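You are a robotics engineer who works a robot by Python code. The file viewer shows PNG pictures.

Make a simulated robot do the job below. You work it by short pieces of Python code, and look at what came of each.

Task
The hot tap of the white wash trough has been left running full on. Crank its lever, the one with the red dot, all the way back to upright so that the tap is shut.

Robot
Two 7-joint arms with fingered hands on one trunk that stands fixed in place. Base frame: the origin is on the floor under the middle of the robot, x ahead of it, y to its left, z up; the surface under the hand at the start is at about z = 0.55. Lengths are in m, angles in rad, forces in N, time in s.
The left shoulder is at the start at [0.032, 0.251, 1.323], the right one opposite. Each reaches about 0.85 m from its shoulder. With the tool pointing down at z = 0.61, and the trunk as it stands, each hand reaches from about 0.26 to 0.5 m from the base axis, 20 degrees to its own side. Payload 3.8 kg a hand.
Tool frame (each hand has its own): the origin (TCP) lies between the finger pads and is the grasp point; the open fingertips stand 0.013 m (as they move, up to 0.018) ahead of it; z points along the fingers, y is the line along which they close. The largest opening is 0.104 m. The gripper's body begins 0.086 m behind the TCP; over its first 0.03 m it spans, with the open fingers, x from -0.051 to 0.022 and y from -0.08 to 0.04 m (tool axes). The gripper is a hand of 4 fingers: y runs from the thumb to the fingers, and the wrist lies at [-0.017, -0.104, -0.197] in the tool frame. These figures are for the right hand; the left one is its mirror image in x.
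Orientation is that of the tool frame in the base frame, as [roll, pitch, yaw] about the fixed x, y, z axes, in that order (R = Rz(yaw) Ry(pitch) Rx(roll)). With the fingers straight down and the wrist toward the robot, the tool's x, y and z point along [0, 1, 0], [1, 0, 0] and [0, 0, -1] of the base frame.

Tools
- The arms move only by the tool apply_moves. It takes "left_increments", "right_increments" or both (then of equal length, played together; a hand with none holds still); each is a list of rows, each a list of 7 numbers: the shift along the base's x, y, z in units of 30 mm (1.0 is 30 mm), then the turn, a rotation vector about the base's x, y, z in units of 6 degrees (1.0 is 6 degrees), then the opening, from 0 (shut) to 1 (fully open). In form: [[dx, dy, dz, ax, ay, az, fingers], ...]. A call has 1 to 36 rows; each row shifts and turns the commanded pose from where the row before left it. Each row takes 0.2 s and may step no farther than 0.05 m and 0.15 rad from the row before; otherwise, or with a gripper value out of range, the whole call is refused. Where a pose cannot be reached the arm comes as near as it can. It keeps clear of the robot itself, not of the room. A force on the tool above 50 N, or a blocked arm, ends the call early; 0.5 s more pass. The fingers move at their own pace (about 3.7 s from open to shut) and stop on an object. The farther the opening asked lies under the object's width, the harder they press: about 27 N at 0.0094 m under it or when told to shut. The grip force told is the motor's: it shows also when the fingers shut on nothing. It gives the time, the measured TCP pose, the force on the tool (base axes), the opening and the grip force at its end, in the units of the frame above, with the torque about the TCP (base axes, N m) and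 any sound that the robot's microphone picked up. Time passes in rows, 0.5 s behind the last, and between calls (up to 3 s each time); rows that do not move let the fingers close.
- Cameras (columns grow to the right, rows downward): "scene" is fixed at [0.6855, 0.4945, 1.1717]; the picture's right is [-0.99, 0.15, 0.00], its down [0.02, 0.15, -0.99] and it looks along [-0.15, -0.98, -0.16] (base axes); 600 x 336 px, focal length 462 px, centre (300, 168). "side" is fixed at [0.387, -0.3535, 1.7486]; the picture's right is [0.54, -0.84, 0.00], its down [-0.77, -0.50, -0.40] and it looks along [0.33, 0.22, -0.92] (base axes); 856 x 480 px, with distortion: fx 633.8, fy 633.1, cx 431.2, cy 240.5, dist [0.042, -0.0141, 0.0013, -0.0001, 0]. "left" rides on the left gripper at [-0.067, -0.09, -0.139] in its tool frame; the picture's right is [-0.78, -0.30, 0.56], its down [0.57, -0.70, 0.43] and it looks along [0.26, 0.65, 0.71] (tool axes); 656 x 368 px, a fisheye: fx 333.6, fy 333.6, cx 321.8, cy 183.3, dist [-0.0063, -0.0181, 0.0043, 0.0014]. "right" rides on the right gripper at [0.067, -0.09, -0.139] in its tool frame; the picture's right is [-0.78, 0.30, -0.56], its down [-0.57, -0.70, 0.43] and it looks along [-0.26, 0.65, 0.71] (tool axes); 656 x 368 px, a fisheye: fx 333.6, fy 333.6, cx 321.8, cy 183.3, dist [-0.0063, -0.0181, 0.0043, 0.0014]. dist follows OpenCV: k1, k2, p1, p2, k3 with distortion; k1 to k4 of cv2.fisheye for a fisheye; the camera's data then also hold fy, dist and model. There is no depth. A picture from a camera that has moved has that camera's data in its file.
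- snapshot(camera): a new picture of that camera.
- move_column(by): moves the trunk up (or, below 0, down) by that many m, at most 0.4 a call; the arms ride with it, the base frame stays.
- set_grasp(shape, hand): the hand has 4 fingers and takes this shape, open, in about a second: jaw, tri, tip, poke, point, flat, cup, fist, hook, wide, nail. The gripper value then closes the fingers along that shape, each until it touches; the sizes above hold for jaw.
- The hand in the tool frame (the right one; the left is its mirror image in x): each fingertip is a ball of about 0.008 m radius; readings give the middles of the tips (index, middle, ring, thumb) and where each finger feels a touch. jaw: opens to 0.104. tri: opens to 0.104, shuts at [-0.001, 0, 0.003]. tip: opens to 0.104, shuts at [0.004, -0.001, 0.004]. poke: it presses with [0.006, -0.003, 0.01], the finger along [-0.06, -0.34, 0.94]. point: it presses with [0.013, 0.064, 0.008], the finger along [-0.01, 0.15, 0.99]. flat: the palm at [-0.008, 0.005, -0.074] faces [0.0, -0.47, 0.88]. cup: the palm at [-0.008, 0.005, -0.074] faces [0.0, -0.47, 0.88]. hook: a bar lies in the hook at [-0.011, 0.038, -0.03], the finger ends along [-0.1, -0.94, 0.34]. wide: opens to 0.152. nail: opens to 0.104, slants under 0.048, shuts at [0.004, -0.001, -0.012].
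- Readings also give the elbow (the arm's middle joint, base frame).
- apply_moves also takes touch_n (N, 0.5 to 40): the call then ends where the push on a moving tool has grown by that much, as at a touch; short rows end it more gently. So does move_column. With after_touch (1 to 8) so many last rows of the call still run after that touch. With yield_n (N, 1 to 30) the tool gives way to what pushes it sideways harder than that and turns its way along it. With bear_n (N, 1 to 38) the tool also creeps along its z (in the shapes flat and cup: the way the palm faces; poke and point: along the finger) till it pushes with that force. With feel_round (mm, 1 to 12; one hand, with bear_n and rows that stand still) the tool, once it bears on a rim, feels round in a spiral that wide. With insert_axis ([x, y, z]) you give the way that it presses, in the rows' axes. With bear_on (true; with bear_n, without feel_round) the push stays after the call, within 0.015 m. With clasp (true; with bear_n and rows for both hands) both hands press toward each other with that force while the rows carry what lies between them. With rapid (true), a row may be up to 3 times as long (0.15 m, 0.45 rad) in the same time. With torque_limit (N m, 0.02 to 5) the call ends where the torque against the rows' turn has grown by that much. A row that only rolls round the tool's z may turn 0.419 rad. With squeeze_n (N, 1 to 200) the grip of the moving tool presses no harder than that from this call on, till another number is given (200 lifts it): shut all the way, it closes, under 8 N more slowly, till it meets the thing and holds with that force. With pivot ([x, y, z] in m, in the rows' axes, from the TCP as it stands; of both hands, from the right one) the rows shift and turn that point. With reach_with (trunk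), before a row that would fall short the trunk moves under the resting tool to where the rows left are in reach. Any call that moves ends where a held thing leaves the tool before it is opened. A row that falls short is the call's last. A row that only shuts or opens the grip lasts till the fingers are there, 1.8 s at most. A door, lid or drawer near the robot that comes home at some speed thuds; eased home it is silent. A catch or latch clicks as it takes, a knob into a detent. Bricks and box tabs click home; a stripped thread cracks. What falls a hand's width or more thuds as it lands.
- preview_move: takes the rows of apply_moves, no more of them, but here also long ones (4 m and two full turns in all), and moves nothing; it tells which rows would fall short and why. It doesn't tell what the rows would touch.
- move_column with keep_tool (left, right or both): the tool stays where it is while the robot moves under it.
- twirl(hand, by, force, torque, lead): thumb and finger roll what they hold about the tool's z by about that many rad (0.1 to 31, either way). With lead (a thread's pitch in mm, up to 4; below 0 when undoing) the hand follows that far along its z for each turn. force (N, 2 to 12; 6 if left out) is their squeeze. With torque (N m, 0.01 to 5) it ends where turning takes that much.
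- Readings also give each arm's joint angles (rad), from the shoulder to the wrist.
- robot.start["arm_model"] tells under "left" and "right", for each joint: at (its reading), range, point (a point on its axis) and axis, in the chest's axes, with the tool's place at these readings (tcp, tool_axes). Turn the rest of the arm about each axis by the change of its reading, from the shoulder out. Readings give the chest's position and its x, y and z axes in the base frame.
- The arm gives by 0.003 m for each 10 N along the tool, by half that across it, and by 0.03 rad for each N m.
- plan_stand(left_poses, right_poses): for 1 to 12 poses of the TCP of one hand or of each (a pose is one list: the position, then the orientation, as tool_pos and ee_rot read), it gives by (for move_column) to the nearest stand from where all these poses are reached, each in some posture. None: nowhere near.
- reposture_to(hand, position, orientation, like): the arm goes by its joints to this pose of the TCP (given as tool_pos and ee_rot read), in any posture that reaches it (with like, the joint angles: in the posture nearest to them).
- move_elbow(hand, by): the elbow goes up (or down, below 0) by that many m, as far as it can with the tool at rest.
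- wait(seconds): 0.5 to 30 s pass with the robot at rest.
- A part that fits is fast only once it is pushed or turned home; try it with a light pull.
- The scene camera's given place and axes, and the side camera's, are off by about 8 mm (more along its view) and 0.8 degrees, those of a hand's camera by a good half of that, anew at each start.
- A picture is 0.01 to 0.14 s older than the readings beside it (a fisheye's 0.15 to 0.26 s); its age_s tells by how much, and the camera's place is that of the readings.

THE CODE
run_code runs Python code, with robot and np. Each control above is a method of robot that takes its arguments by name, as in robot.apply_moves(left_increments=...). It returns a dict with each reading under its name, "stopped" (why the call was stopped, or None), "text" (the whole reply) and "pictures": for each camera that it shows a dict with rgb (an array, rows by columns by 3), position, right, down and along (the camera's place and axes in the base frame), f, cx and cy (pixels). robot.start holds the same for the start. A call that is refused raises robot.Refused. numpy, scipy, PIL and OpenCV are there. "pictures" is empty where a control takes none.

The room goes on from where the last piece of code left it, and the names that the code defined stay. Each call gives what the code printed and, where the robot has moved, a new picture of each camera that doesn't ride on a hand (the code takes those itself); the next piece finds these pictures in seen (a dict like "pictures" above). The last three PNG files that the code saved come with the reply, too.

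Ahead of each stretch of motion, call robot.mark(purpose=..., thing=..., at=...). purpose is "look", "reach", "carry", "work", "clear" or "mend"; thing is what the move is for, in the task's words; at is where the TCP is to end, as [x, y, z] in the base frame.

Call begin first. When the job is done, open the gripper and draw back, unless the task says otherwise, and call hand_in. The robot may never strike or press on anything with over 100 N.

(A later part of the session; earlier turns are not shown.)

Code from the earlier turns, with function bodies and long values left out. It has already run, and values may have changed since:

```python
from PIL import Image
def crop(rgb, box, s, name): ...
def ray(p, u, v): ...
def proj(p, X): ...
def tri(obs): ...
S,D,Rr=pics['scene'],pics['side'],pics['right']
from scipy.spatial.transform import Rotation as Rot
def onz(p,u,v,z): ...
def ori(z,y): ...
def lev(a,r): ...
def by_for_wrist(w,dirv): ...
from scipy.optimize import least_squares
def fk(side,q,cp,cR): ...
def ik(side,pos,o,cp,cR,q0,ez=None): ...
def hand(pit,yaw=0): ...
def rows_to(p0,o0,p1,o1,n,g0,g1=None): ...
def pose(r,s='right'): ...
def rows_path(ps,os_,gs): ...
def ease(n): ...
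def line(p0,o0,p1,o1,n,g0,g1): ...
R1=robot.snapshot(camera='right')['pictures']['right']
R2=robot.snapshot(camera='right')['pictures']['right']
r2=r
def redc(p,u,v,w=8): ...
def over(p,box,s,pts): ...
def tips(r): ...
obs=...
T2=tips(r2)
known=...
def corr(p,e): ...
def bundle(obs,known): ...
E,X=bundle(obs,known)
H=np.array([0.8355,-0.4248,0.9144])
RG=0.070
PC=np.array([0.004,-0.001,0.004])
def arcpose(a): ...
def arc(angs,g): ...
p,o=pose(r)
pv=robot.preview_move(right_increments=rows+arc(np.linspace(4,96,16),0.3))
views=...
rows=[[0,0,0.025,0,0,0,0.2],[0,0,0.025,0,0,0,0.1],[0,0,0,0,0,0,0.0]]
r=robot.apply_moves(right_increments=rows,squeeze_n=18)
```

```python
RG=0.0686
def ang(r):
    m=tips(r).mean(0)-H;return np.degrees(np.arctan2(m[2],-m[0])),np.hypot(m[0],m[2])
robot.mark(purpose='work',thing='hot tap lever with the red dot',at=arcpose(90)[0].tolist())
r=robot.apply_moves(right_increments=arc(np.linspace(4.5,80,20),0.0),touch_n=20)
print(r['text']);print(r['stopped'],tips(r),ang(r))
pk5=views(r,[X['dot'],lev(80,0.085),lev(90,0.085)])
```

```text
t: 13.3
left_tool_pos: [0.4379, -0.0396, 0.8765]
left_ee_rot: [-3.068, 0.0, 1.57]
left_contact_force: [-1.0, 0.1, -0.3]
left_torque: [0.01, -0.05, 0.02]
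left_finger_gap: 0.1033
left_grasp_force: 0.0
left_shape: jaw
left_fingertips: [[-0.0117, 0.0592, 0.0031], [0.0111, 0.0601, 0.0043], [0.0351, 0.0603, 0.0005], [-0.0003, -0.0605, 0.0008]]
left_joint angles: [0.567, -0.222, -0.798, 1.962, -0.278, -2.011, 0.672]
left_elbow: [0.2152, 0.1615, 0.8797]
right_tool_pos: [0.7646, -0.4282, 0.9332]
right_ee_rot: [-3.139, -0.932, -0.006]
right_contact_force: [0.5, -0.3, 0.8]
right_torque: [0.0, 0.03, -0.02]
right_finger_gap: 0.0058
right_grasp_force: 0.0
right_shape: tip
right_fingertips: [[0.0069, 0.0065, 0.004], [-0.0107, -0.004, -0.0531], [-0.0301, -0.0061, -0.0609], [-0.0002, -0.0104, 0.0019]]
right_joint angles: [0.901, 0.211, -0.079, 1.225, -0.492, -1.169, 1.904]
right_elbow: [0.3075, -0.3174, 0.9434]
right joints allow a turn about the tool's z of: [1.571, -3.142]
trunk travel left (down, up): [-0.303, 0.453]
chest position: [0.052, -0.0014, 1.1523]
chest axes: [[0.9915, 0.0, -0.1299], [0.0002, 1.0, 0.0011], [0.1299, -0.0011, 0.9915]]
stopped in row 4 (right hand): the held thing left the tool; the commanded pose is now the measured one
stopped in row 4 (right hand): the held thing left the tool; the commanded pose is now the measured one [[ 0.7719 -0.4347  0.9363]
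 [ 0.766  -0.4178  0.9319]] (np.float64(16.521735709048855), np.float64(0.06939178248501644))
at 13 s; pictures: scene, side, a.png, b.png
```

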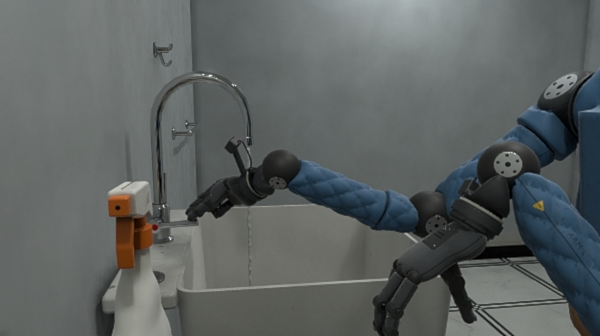

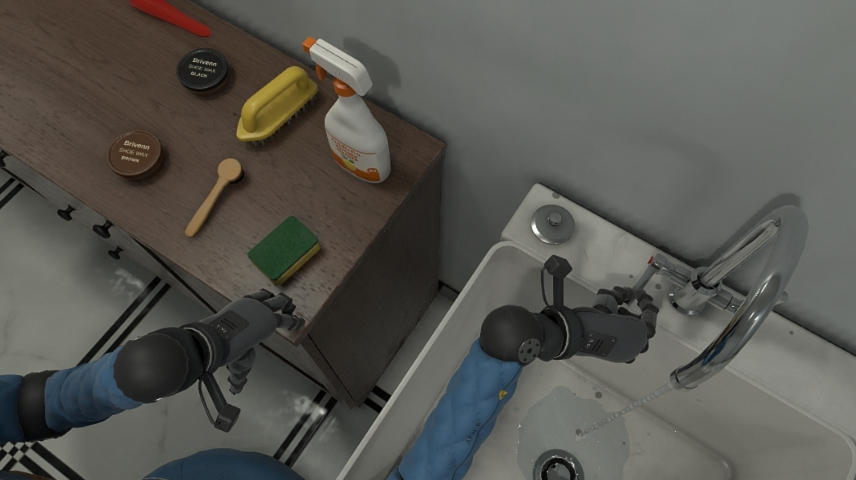

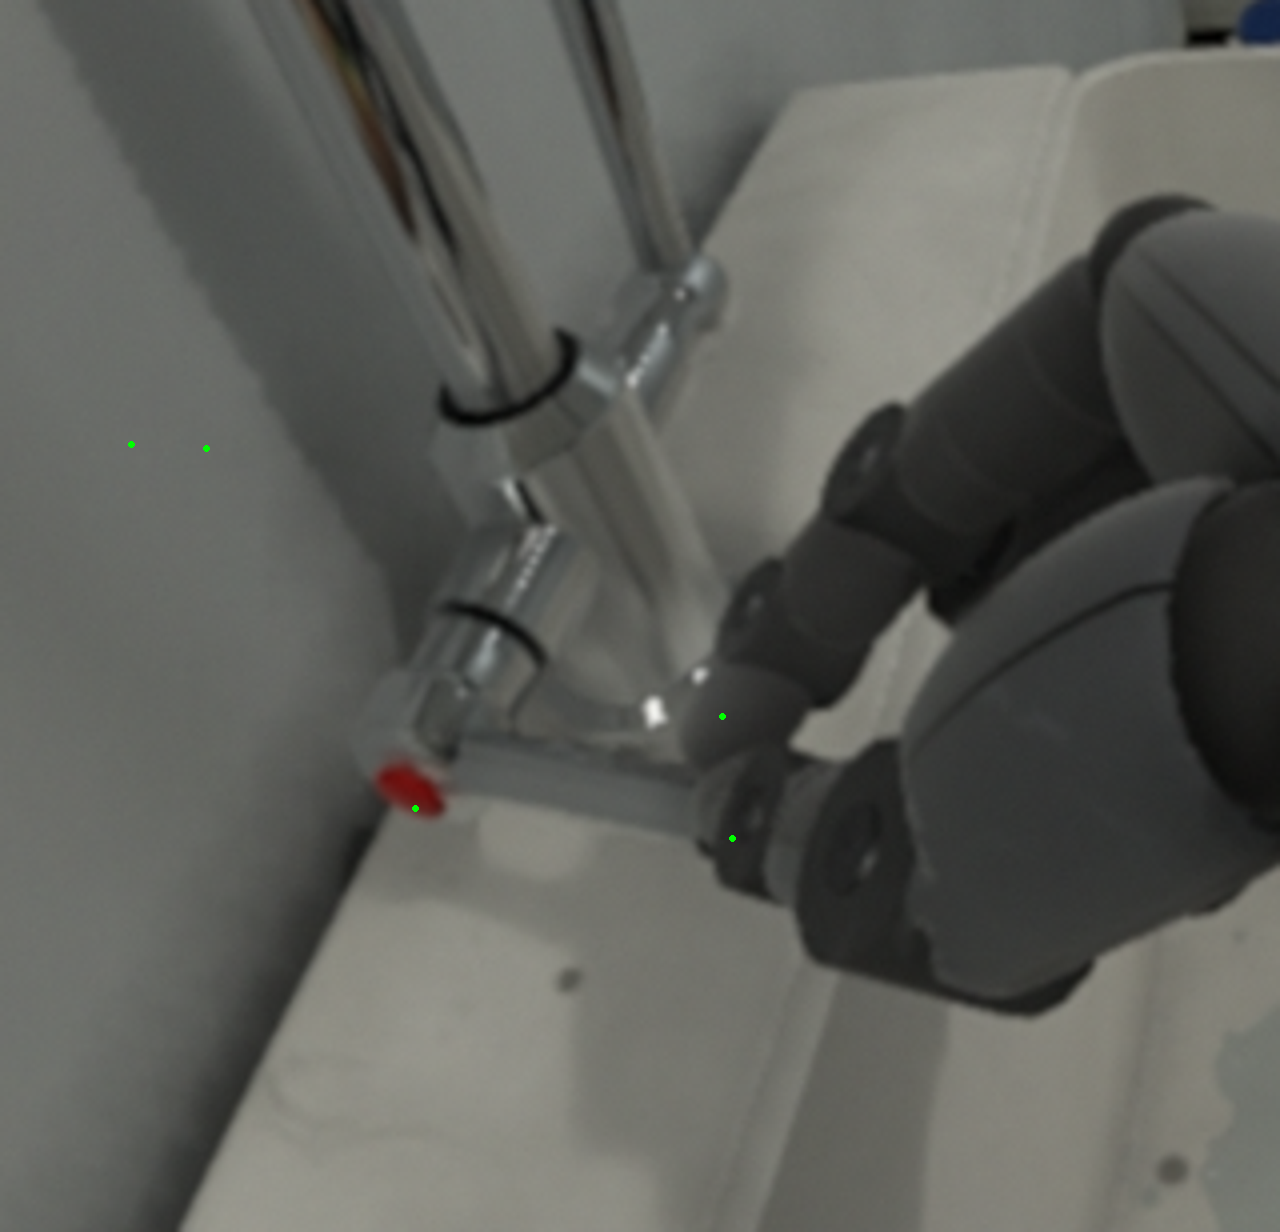

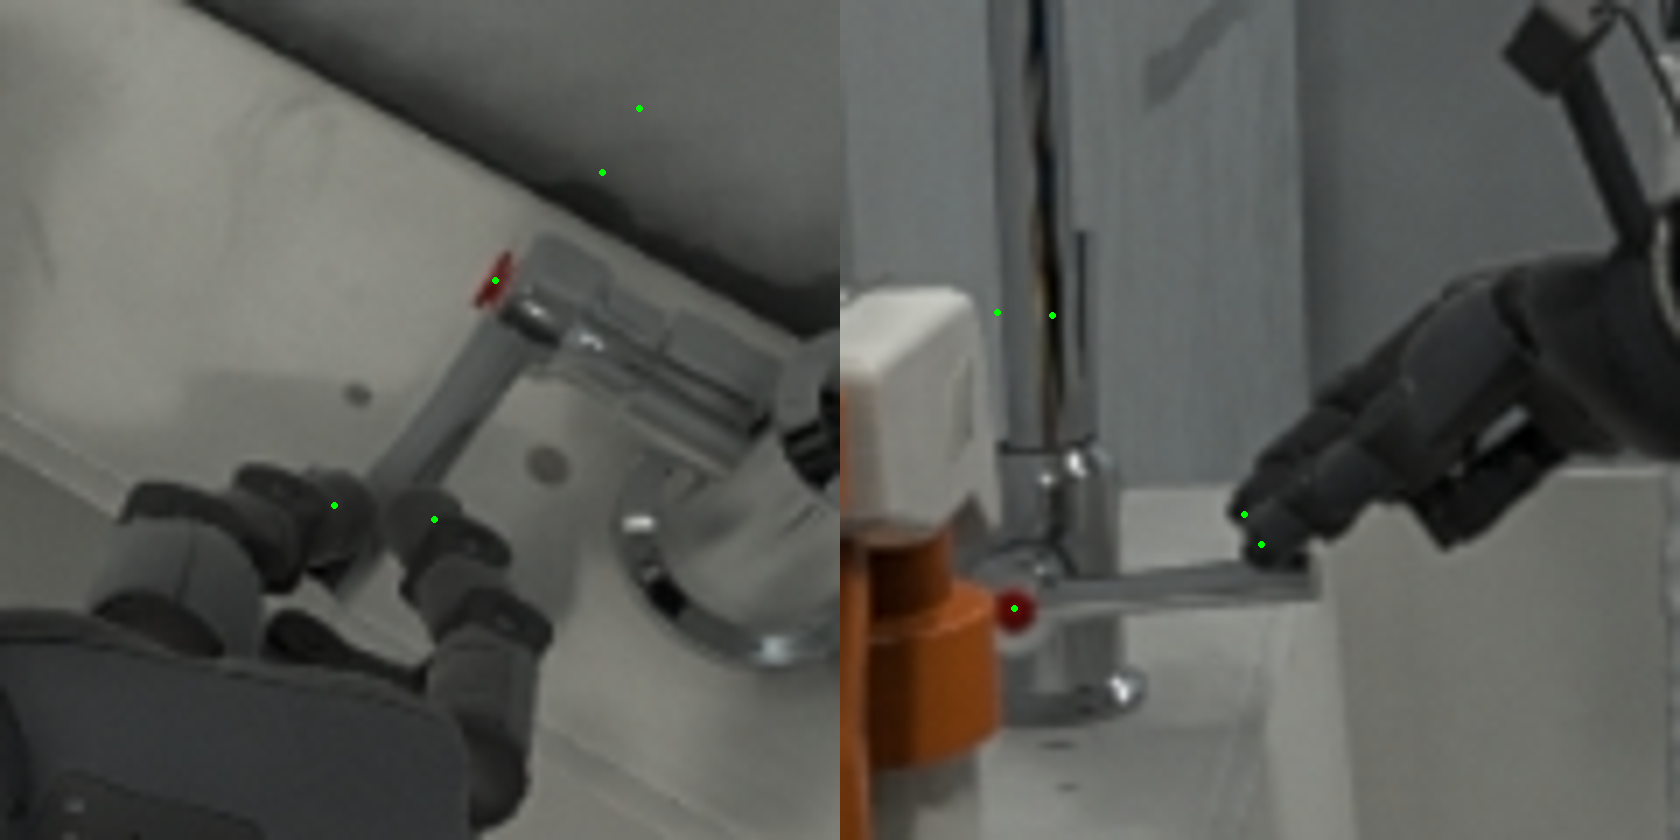

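```python
PC=np.array([0.0035,-0.001,0.0035]);RG=0.071
def arcpose(a,d=0.0105):
    o=hand(33-15*(a-4)/86)*Rot.from_euler('z',20,degrees=True);b=np.radians(a)
    return lev(a,RG)-d*np.array([np.sin(b),0,np.cos(b)])-o.apply(PC),o
cp=np.array(r['chest position']);cR=np.array(r['chest axes']).T;q=np.array(r['right_joint angles'])
for a,d in [(4,.017),(25,.0105),(50,.0105),(75,.0105),(96,.0105)]:
    q,e,pts=ik('right',*arcpose(a,d),cp,cR,q);print(a,q,round(e,4),pts[3],pts[5])
p,o=pose(r)
rows=[[0,0,0,0,0,0,0.3]]+line(p,o,*arcpose(4,0.017),7,0.3,0.3)+[[0,0,0,0,0,0,0.0]]
pv=robot.preview_move(right_increments=rows+rows_to(*arcpose(4,.017),*arcpose(4),1,0)+arc(np.linspace(4,98,16),0.0));print(pv['text'])
if 'every row is in reach' in pv['text']:
    robot.mark(purpose='mend',thing='hot tap lever with the red dot',at=arcpose(4,.017)[0].tolist())
    r=robot.apply_moves(right_increments=rows,squeeze_n=200)
    print(r['text'][r['text'].find('right_tool_pos'):],r['stopped']);print(tips(r),'aim',arcpose(4,.017)[0])
    pk6=views(r,[X['dot'],X['tip'],lev(4,RG)])
```

```text
4 [ 0.9191  0.1325  0.0288  1.1365 -0.5037 -1.2126  2.1506] 0.0 [ 0.3171 -0.2933  0.9473] [ 0.6046 -0.3207  1.0251]
25 [ 0.9281  0.1337  0.0333  1.1966 -0.4995 -1.2183  2.149 ] 0.0 [ 0.3189 -0.2938  0.9496] [ 0.6003 -0.3207  1.0472]
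50 [ 0.9703  0.133   0.0313  1.1671 -0.5109 -1.1659  2.1875] 0.0 [ 0.3272 -0.2935  0.9603] [ 0.6073 -0.3207  1.0613]
75 [ 1.0435  0.1312  0.0215  1.0431 -0.5436 -1.0612  2.2682] 0.0 [ 0.3405 -0.2926  0.9796] [ 0.6255 -0.3207  1.066 ]
96 [ 1.1259  0.1302  0.0042  0.8623 -0.6    -0.9314  2.3858] 0.0 [ 0.3538 -0.2918  1.0025] [ 0.6459 -0.3207  1.0601]
every row is in reach
right fingertips at the last pose, as now bent (base frame): [[0.835, -0.433, 0.987], [0.777, -0.417, 0.991], [0.765, -0.408, 0.976], [0.833, -0.415, 0.987]]
right_tool_pos: [0.7571, -0.4249, 0.9029]
right_ee_rot: [-2.655, -0.905, -0.591]
right_contact_force: [0.1, -0.3, -0.3]
right_torque: [0.02, -0.02, 0.02]
right_finger_gap: 0.0
right_grasp_force: 13.5
right_shape: tip
right_fingertips: [[0.0069, 0.0059, 0.005], [-0.0114, -0.0039, -0.0458], [-0.0302, -0.0068, -0.0542], [-0.0006, -0.0089, 0.0036]]
right_touch: [[0.0104, 0.0029, -0.0105], -, -, [0.0057, -0.0048, -0.0035]]
right_joint angles: [0.909, 0.208, -0.094, 1.169, -0.407, -1.269, 2.222]
right_elbow: [0.3104, -0.3148, 0.9499]
right joints allow a turn about the tool's z of: [1.745, -6.283]
trunk travel left (down, up): [-0.303, 0.453]
chest position: [0.052, -0.0014, 1.1524]
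chest axes: [[0.9915, 0.0001, -0.1298], [0.0, 1.0, 0.0011], [0.1298, -0.0011, 0.9915]] None
[[ 0.7637 -0.4328  0.9039]
 [ 0.7615 -0.4163  0.903 ]] aim [ 0.7586 -0.4245  0.9013]
at 18 s; pictures: scene, side, a.png, b.png
```

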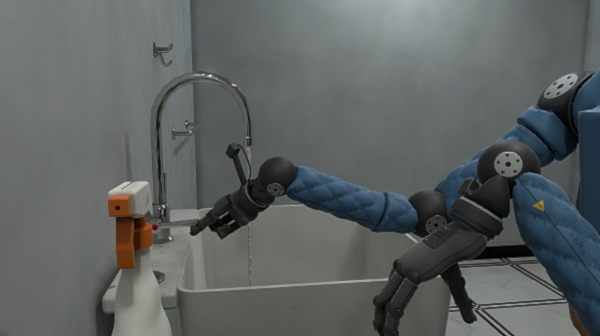

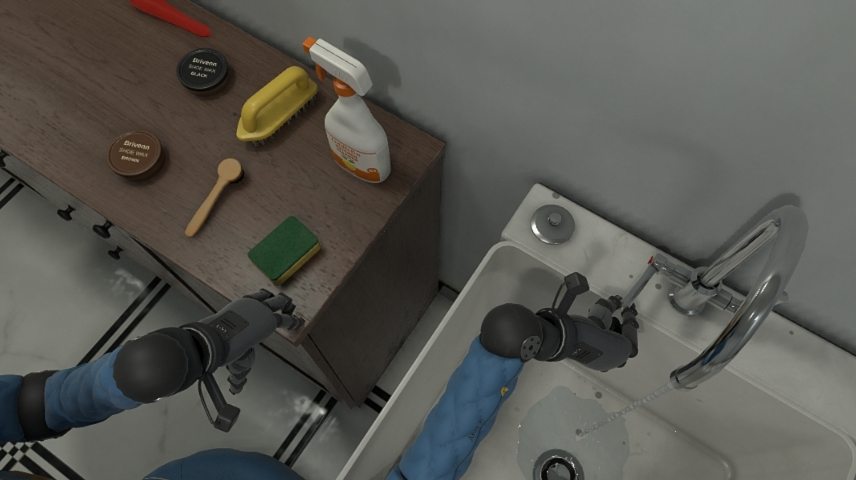

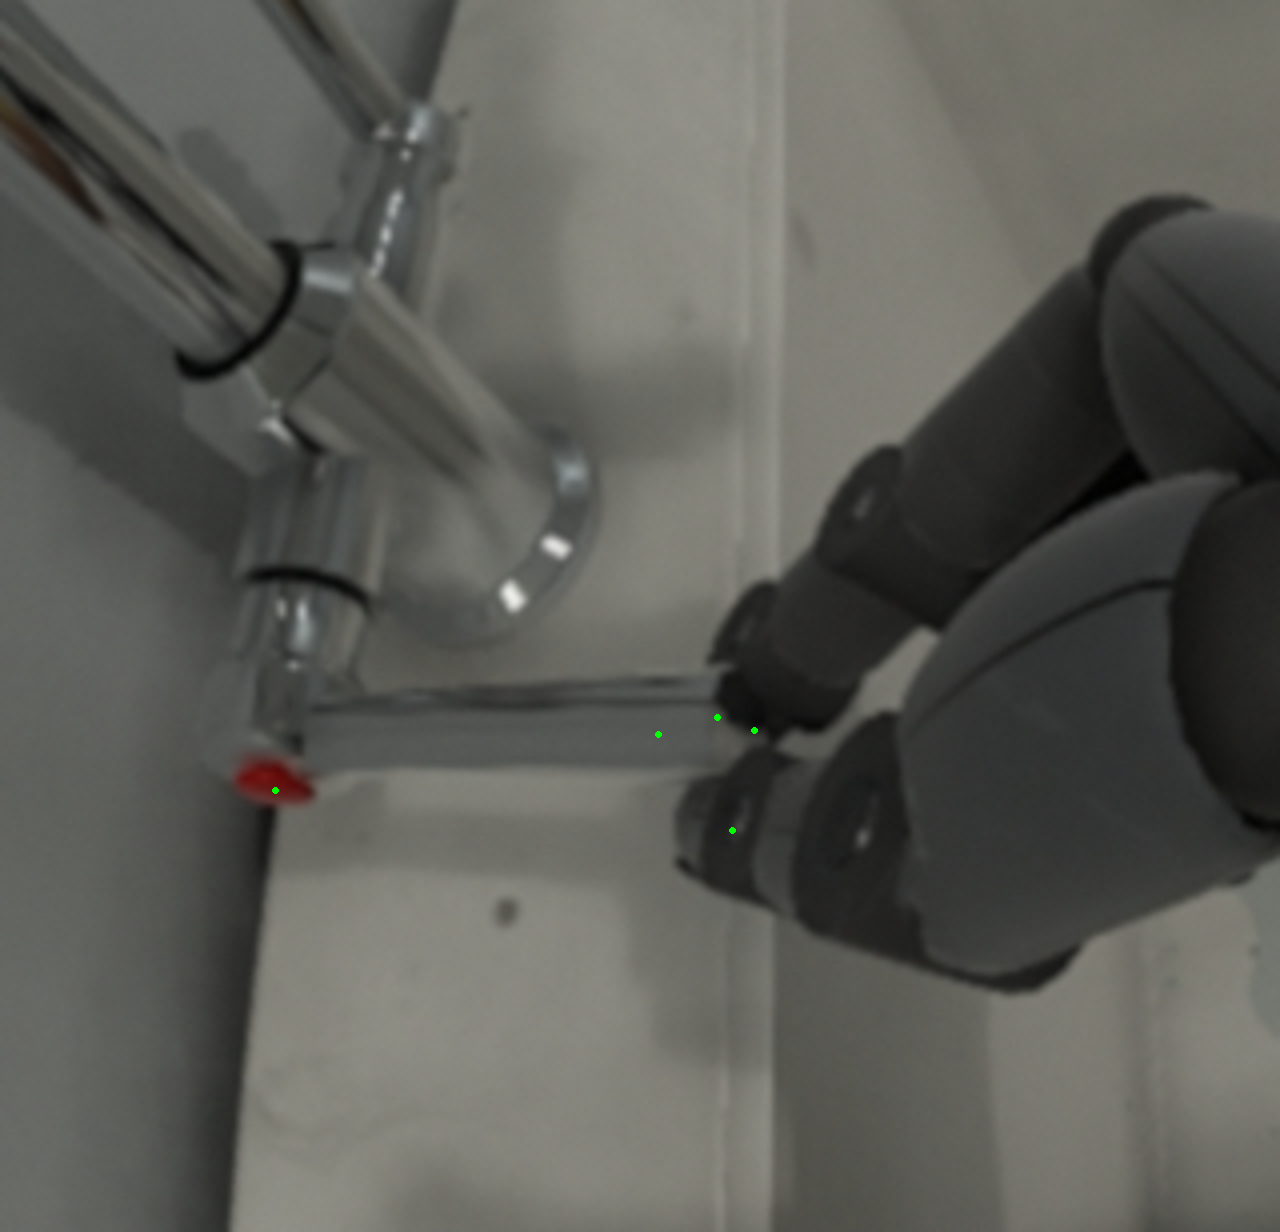

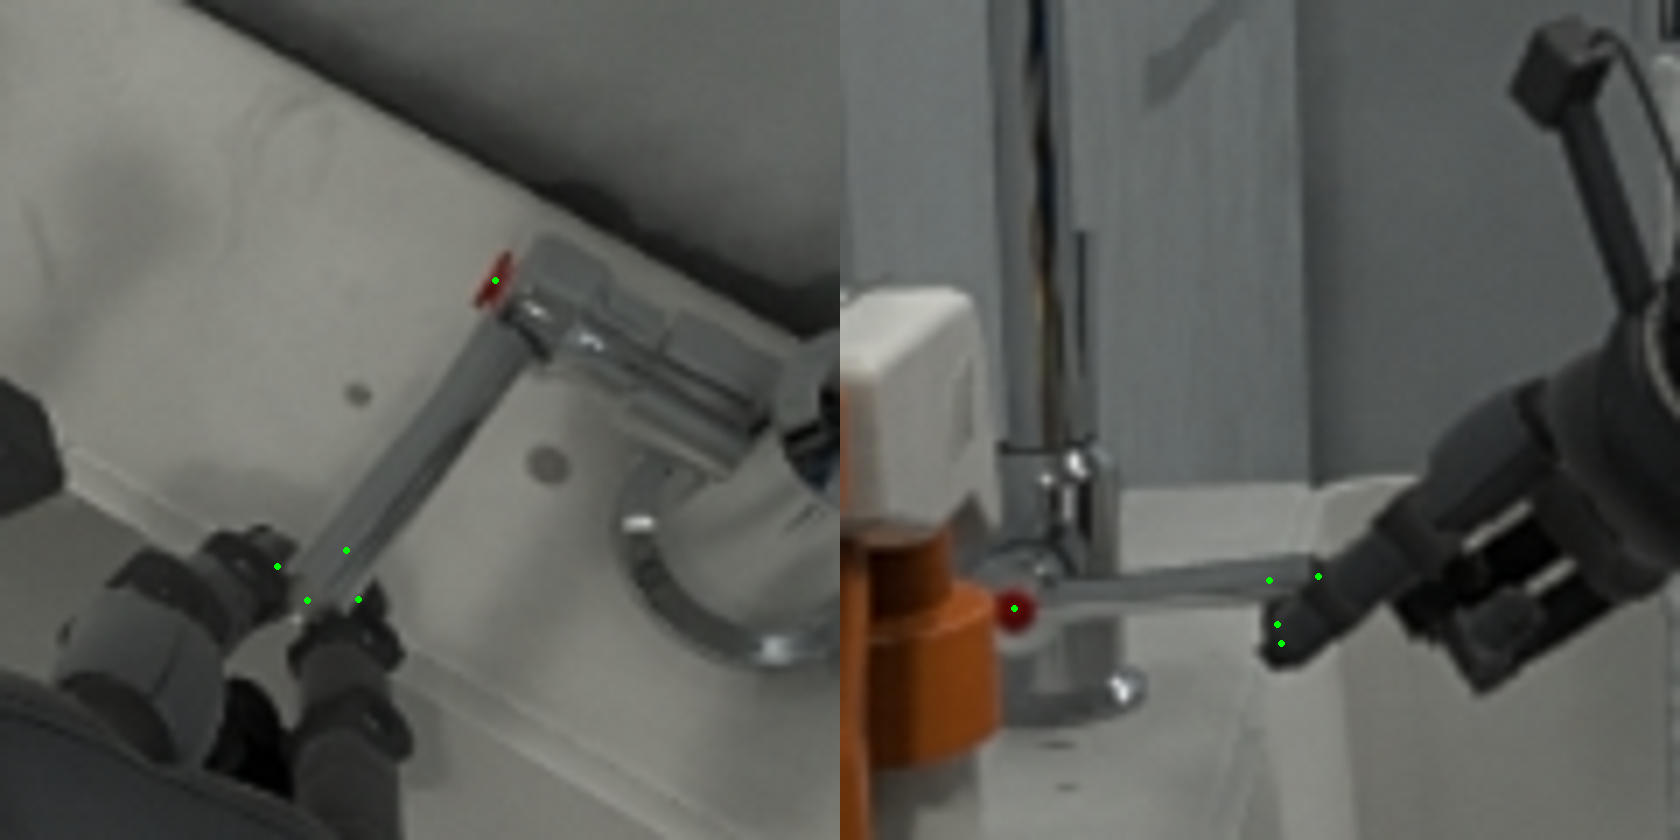

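```python
robot.mark(purpose='work',thing='hot tap lever with the red dot',at=arcpose(90)[0].tolist())
P_=[arcpose(a,d) for a,d in zip(np.linspace(4,22,6),np.linspace(.017,.012,6))]
rows=rows_path([x[0] for x in P_],[x[1] for x in P_],[0]*len(P_))
r=robot.apply_moves(right_increments=rows,touch_n=22)
print(r['text'][r['text'].find('right_tool_pos'):],r['stopped']);print(tips(r),ang(r),'aim',P_[-1][0])
pk7=views(r,[X['dot']]+[lev(a,.085) for a in (4,10,20,30)])
```

```text
right_tool_pos: [0.7599, -0.4242, 0.9302]
right_ee_rot: [-2.601, -0.95, -0.636]
right_contact_force: [-0.7, 1.7, -3.8]
right_torque: [-0.01, 0.01, -0.01]
right_finger_gap: 0.0
right_grasp_force: 2.9
right_shape: tip
right_fingertips: [[0.0065, -0.0085, -0.0006], [-0.0105, -0.0025, -0.0571], [-0.0299, -0.0055, -0.0644], [-0.0047, 0.0027, -0.001]]
right_joint angles: [0.918, 0.206, -0.084, 1.22, -0.412, -1.276, 2.22]
right_elbow: [0.3128, -0.3149, 0.948]
right joints allow a turn about the tool's z of: [2.094, -1.745]
trunk travel left (down, up): [-0.303, 0.453]
chest position: [0.0523, -0.0013, 1.1524]
chest axes: [[0.9915, 0.0003, -0.1302], [-0.0002, 1.0, 0.0011], [0.1302, -0.001, 0.9915]] None
[[ 0.7639 -0.4185  0.9383]
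 [ 0.7564 -0.4251  0.9261]] (np.float64(13.28706258136899), np.float64(0.07744510443041869)) aim [ 0.7603 -0.4245  0.9285]
at 20 s; pictures: scene, side, a.png, b.png
```

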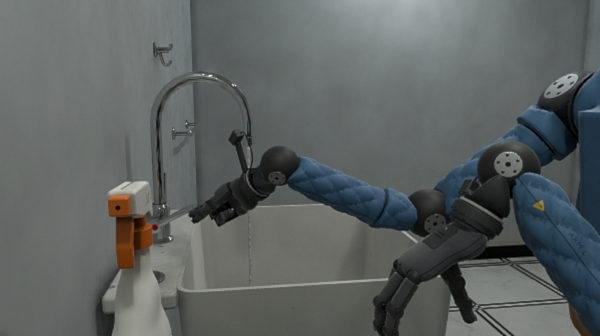

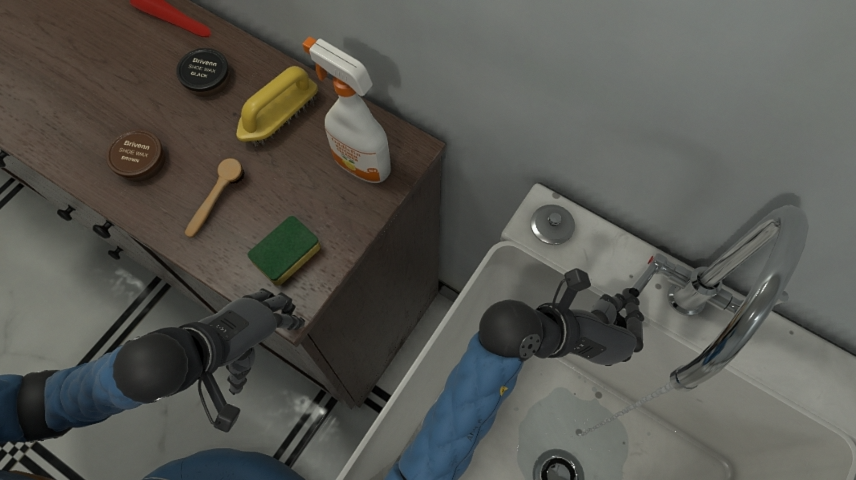

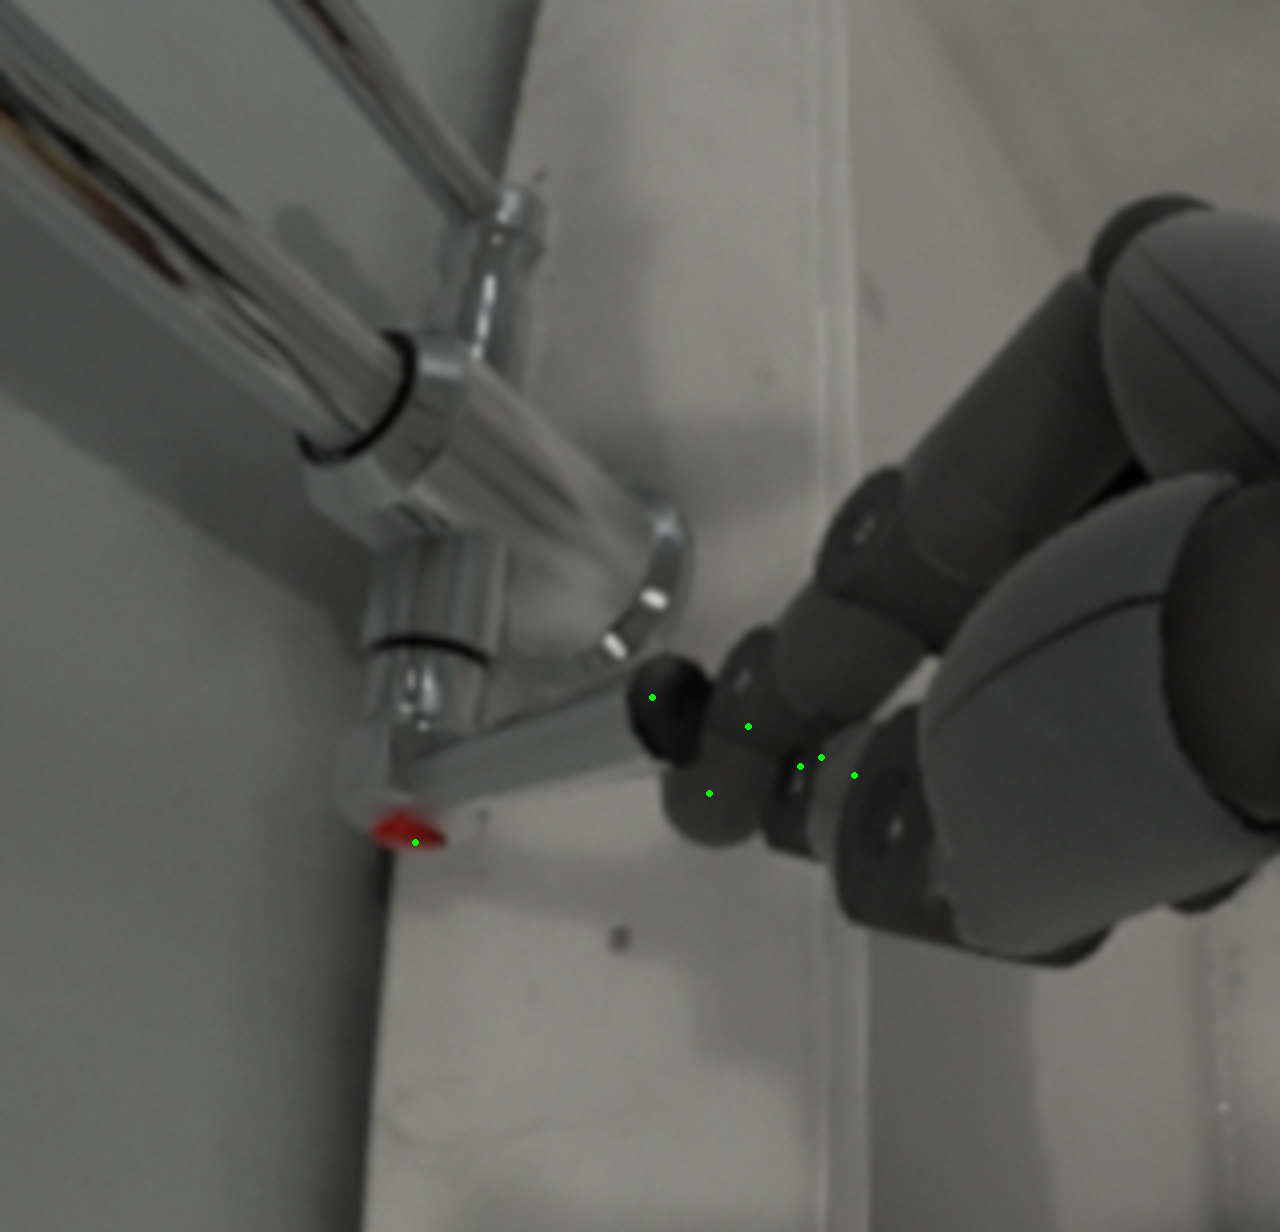

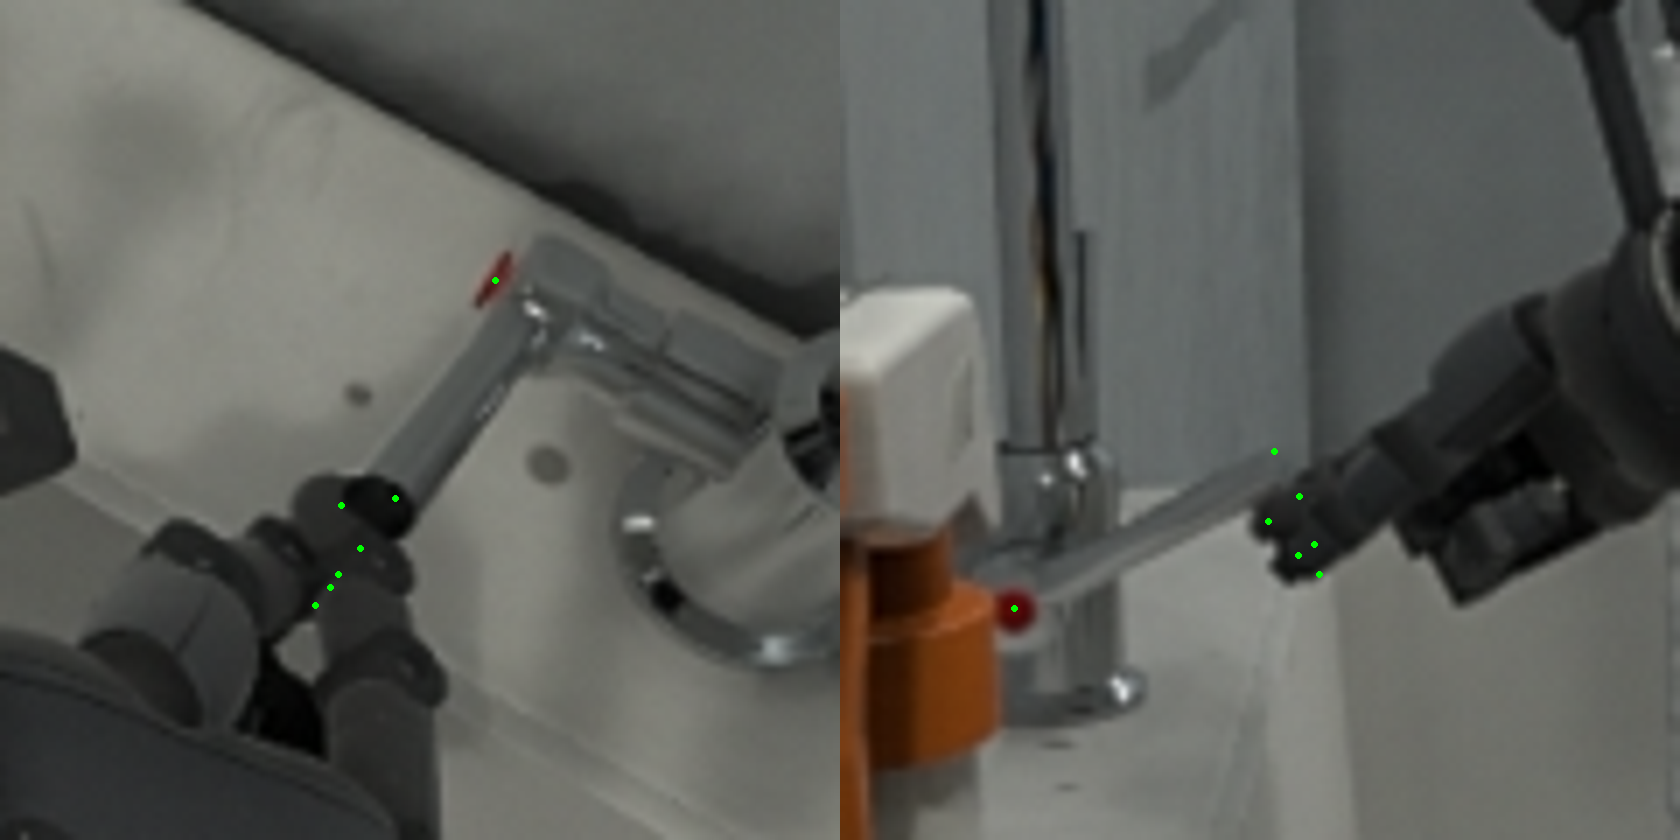

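```python
PI=np.array(r['right_fingertips'][0])
def push(a,rr,dy=0.003):
    o=hand(29.9-14*(a-30)/60)*Rot.from_euler('z',20,degrees=True);b=np.radians(a)
    return lev(a,rr)-0.0142*np.array([np.sin(b),0,np.cos(b)])+[0,dy,0]-o.apply(PI),o
angs=list(np.arange(34,83,4.0))+[85,87.5,89.5,91,92.5,93.5]
P_=[pose(r)]+[push(a,np.interp(a,[30,54],[.074,.066]),np.interp(a,[30,54],[.0063,.0025])) for a in angs]
rows=rows_path([x[0] for x in P_],[x[1] for x in P_],[0]*len(P_));print(np.array(rows)[:3])
pv=robot.preview_move(right_increments=rows);print(pv['text'])
if 'every row is in reach' in pv['text']:
    robot.mark(purpose='work',thing='hot tap lever with the red dot',at=push(90,.066)[0].tolist())
    r=robot.apply_moves(right_increments=rows,touch_n=12)
    print(r['text'][r['text'].find('right_tool_pos'):],r['stopped']);print(tips(r),'aim',P_[-1][0])
    pk8=views(r,[X['dot']]+[lev(a,.083)+[0,.002,0] for a in (70,80,90)])
```

```text
[[ 0.1192 -0.0233  0.1628 -0.0298 -0.1583  0.0194  0.    ]
 [ 0.1121 -0.0211  0.1268  0.     -0.1556 -0.      0.    ]
 [ 0.1189 -0.0211  0.1167  0.     -0.1556  0.      0.    ]]
every row is in reach
right fingertips at the last pose, as now bent (base frame): [[0.826, -0.424, 0.978], [0.766, -0.422, 0.976], [0.755, -0.413, 0.962], [0.822, -0.428, 0.966]]
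right_tool_pos: [0.8223, -0.432, 0.9714]
right_ee_rot: [-2.242, -1.144, -0.949]
right_contact_force: [-5.0, -1.2, -0.1]
right_torque: [0.04, -0.03, -0.01]
right_finger_gap: 0.0
right_grasp_force: 5.1
right_shape: tip
right_fingertips: [[0.0065, -0.0012, 0.0038], [-0.0113, -0.0025, -0.0511], [-0.03, -0.008, -0.0578], [-0.0064, -0.0051, 0.0019]]
right_touch: [[0.0051, -0.0029, 0.0062], -, -, [-0.0017, -0.0049, 0.0068]]
right_joint angles: [1.068, 0.185, -0.093, 0.922, -0.55, -0.93, 2.471]
right_elbow: [0.3402, -0.3073, 0.9876]
right joints allow a turn about the tool's z of: [1.396, -1.396]
trunk travel left (down, up): [-0.303, 0.453]
chest position: [0.0516, -0.0016, 1.1524]
chest axes: [[0.9916, 0.0002, -0.1295], [0.0, 1.0, 0.0013], [0.1295, -0.0013, 0.9916]] None
[[ 0.8276 -0.4331  0.9767]
 [ 0.8231 -0.4251  0.9667]] aim [ 0.8236 -0.4281  0.9723]
at 24 s; pictures: scene, side, a.png, b.png
```

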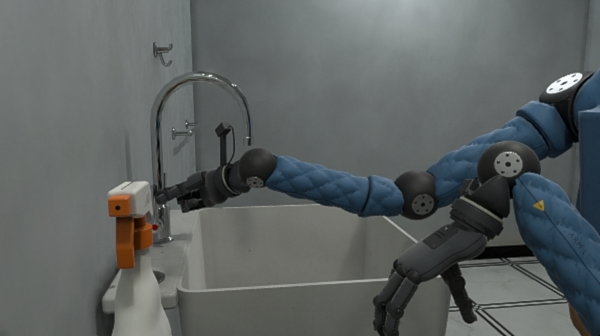

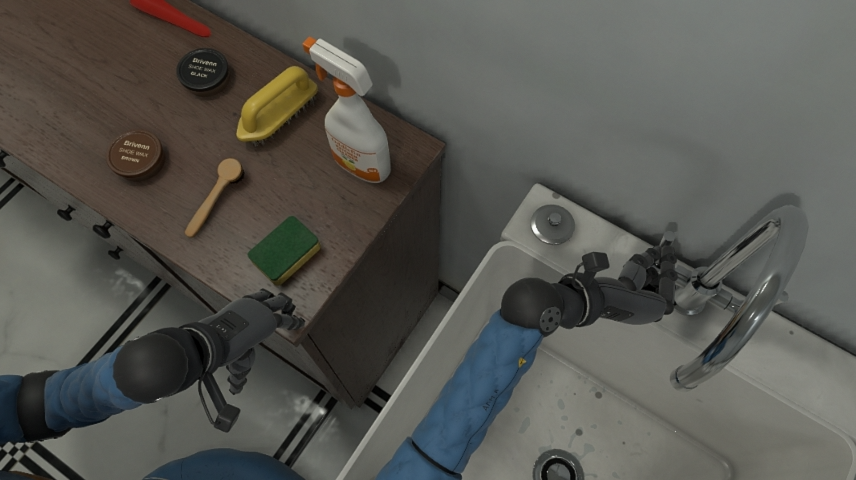

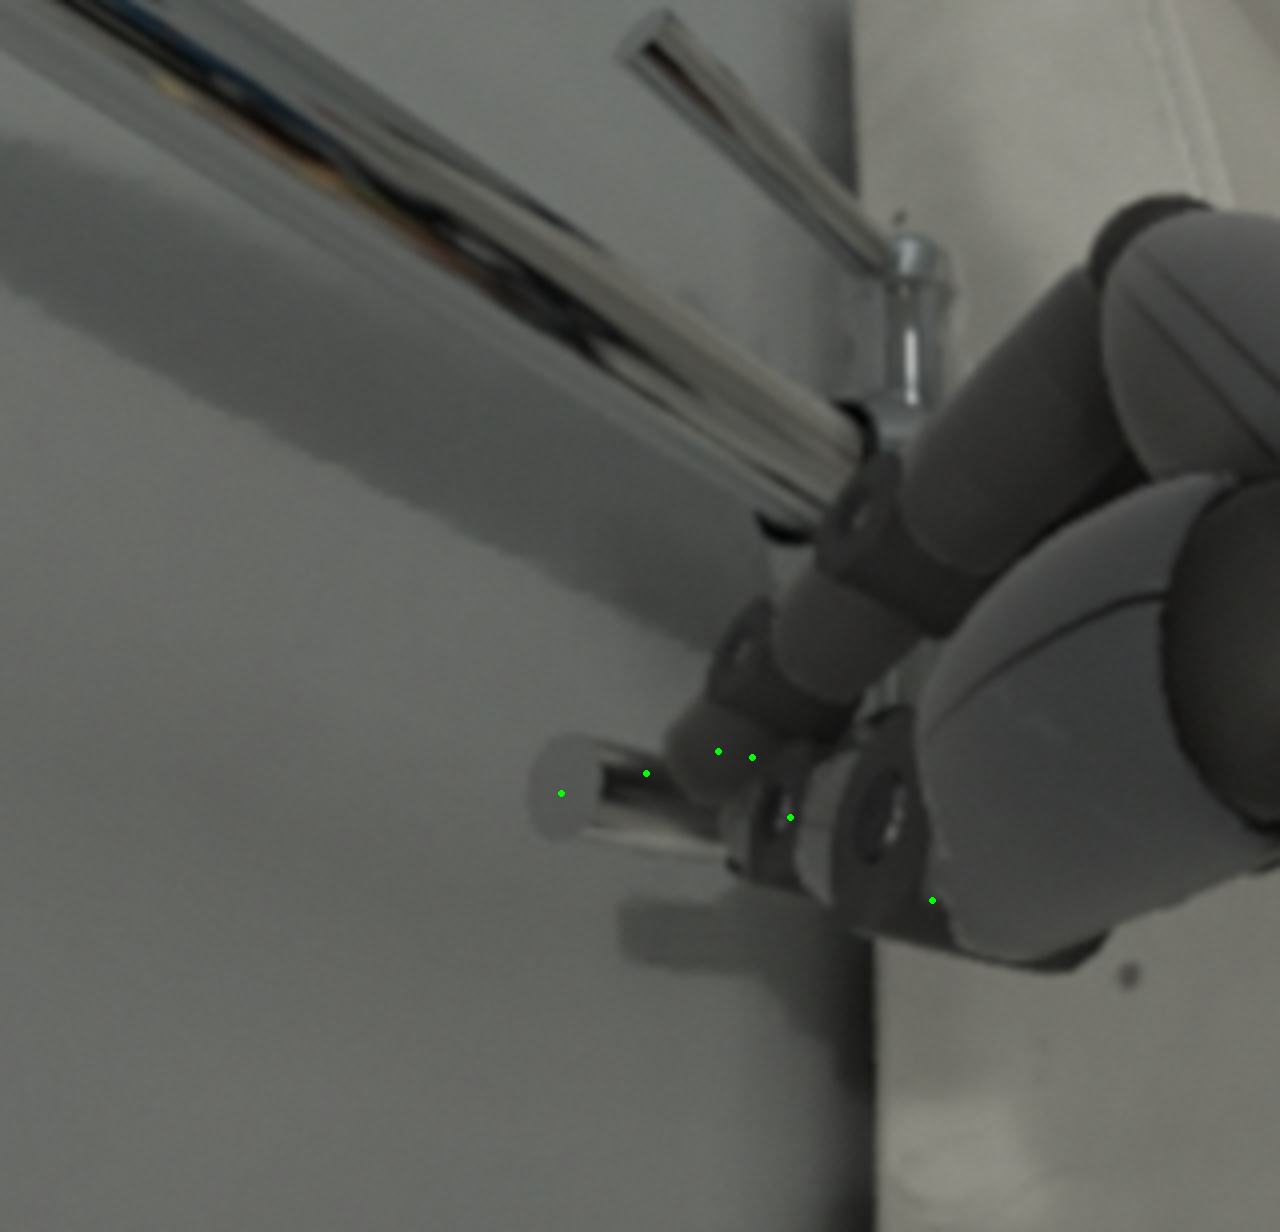

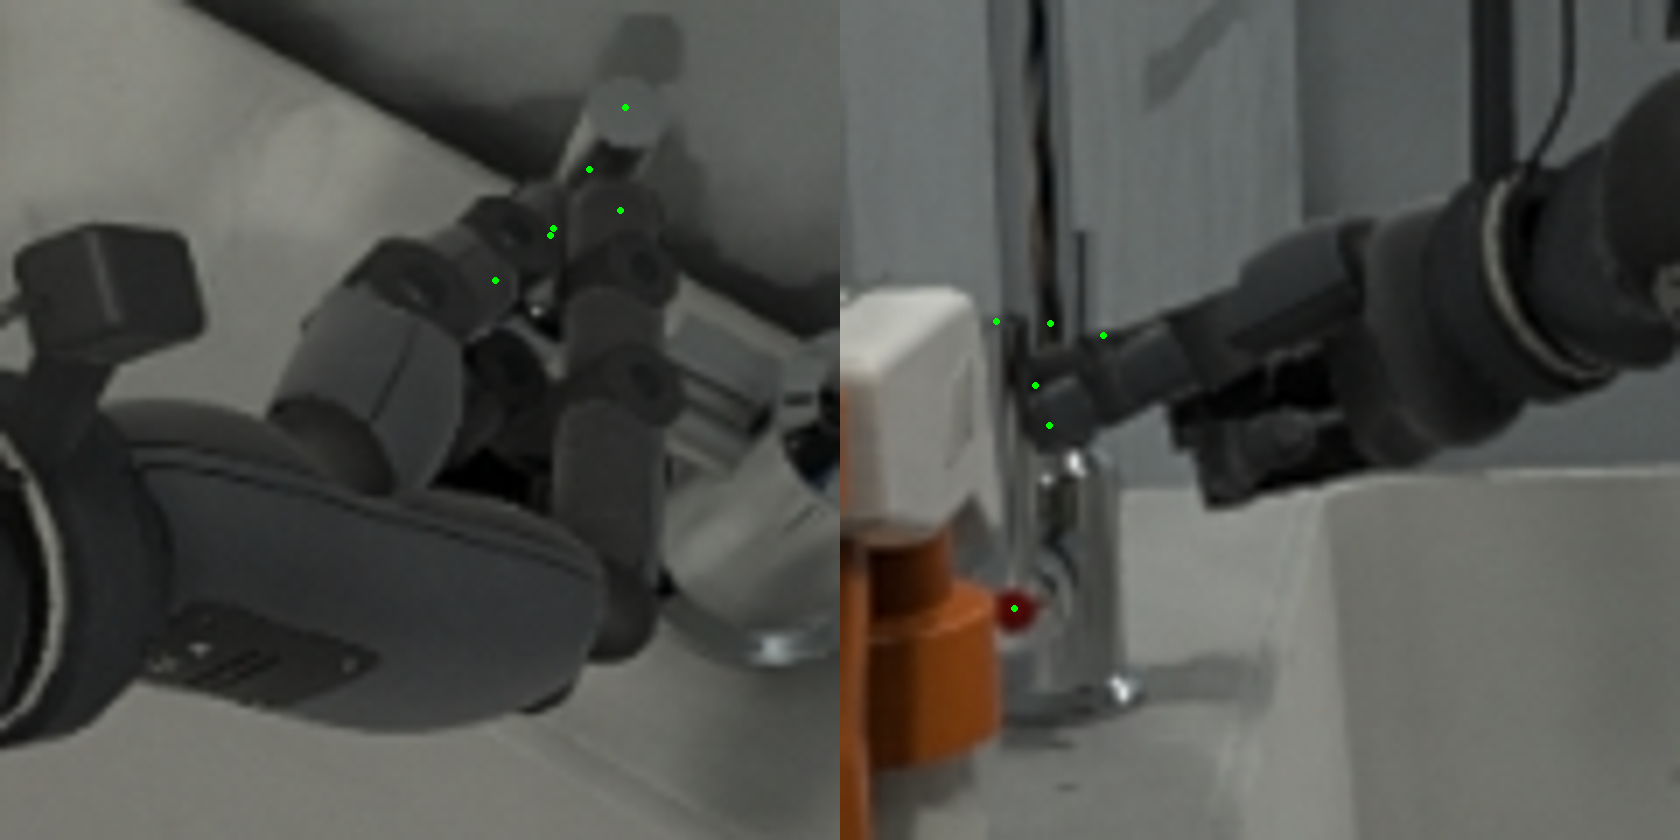

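```python
robot.mark(purpose='work',thing='hot tap lever with the red dot',at=(pose(r)[0]+[.003,.001,0]).tolist())
r=robot.apply_moves(right_increments=[[0.0333,0.012,0,0,0,0,0]]*3,touch_n=8)
print(r['text'][r['text'].find('right_tool_pos'):],r['stopped']);print(tips(r))
pk9=views(r,[X['dot']]+[lev(a,.083)+[0,.002,0] for a in (70,80,90)])
Image.fromarray(np.hstack([np.array(over(corr(k['side'],E['D']),(650,215,690,255),16,[lev(90,.083)+[0,.002,0]])) for k in (pk8,pk9)])).save('c.png')
```

```text
right_tool_pos: [0.8233, -0.4312, 0.9699]
right_ee_rot: [-2.24, -1.142, -0.953]
right_contact_force: [-8.9, -2.9, 1.0]
right_torque: [-0.03, -0.04, 0.01]
right_finger_gap: 0.0
right_grasp_force: 4.9
right_shape: tip
right_fingertips: [[0.0065, -0.0012, 0.0038], [-0.0117, -0.0032, -0.0499], [-0.0298, -0.0066, -0.0565], [-0.0048, -0.0043, 0.0028]]
right_touch: [[0.0055, -0.0032, 0.0062], -, -, -]
right_joint angles: [1.075, 0.182, -0.094, 0.906, -0.557, -0.929, 2.48]
right_elbow: [0.3435, -0.3076, 0.9917]
right joints allow a turn about the tool's z of: [1.396, -1.396]
trunk travel left (down, up): [-0.303, 0.453]
chest position: [0.0512, -0.0017, 1.1527]
chest axes: [[0.9917, 0.0, -0.129], [0.0002, 1.0, 0.0015], [0.129, -0.0015, 0.9916]] None
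[[ 0.8286 -0.4323  0.9752]
 [ 0.8252 -0.4255  0.9662]]
at 25 s; pictures: scene, side, a.png, b.png, c.png
```

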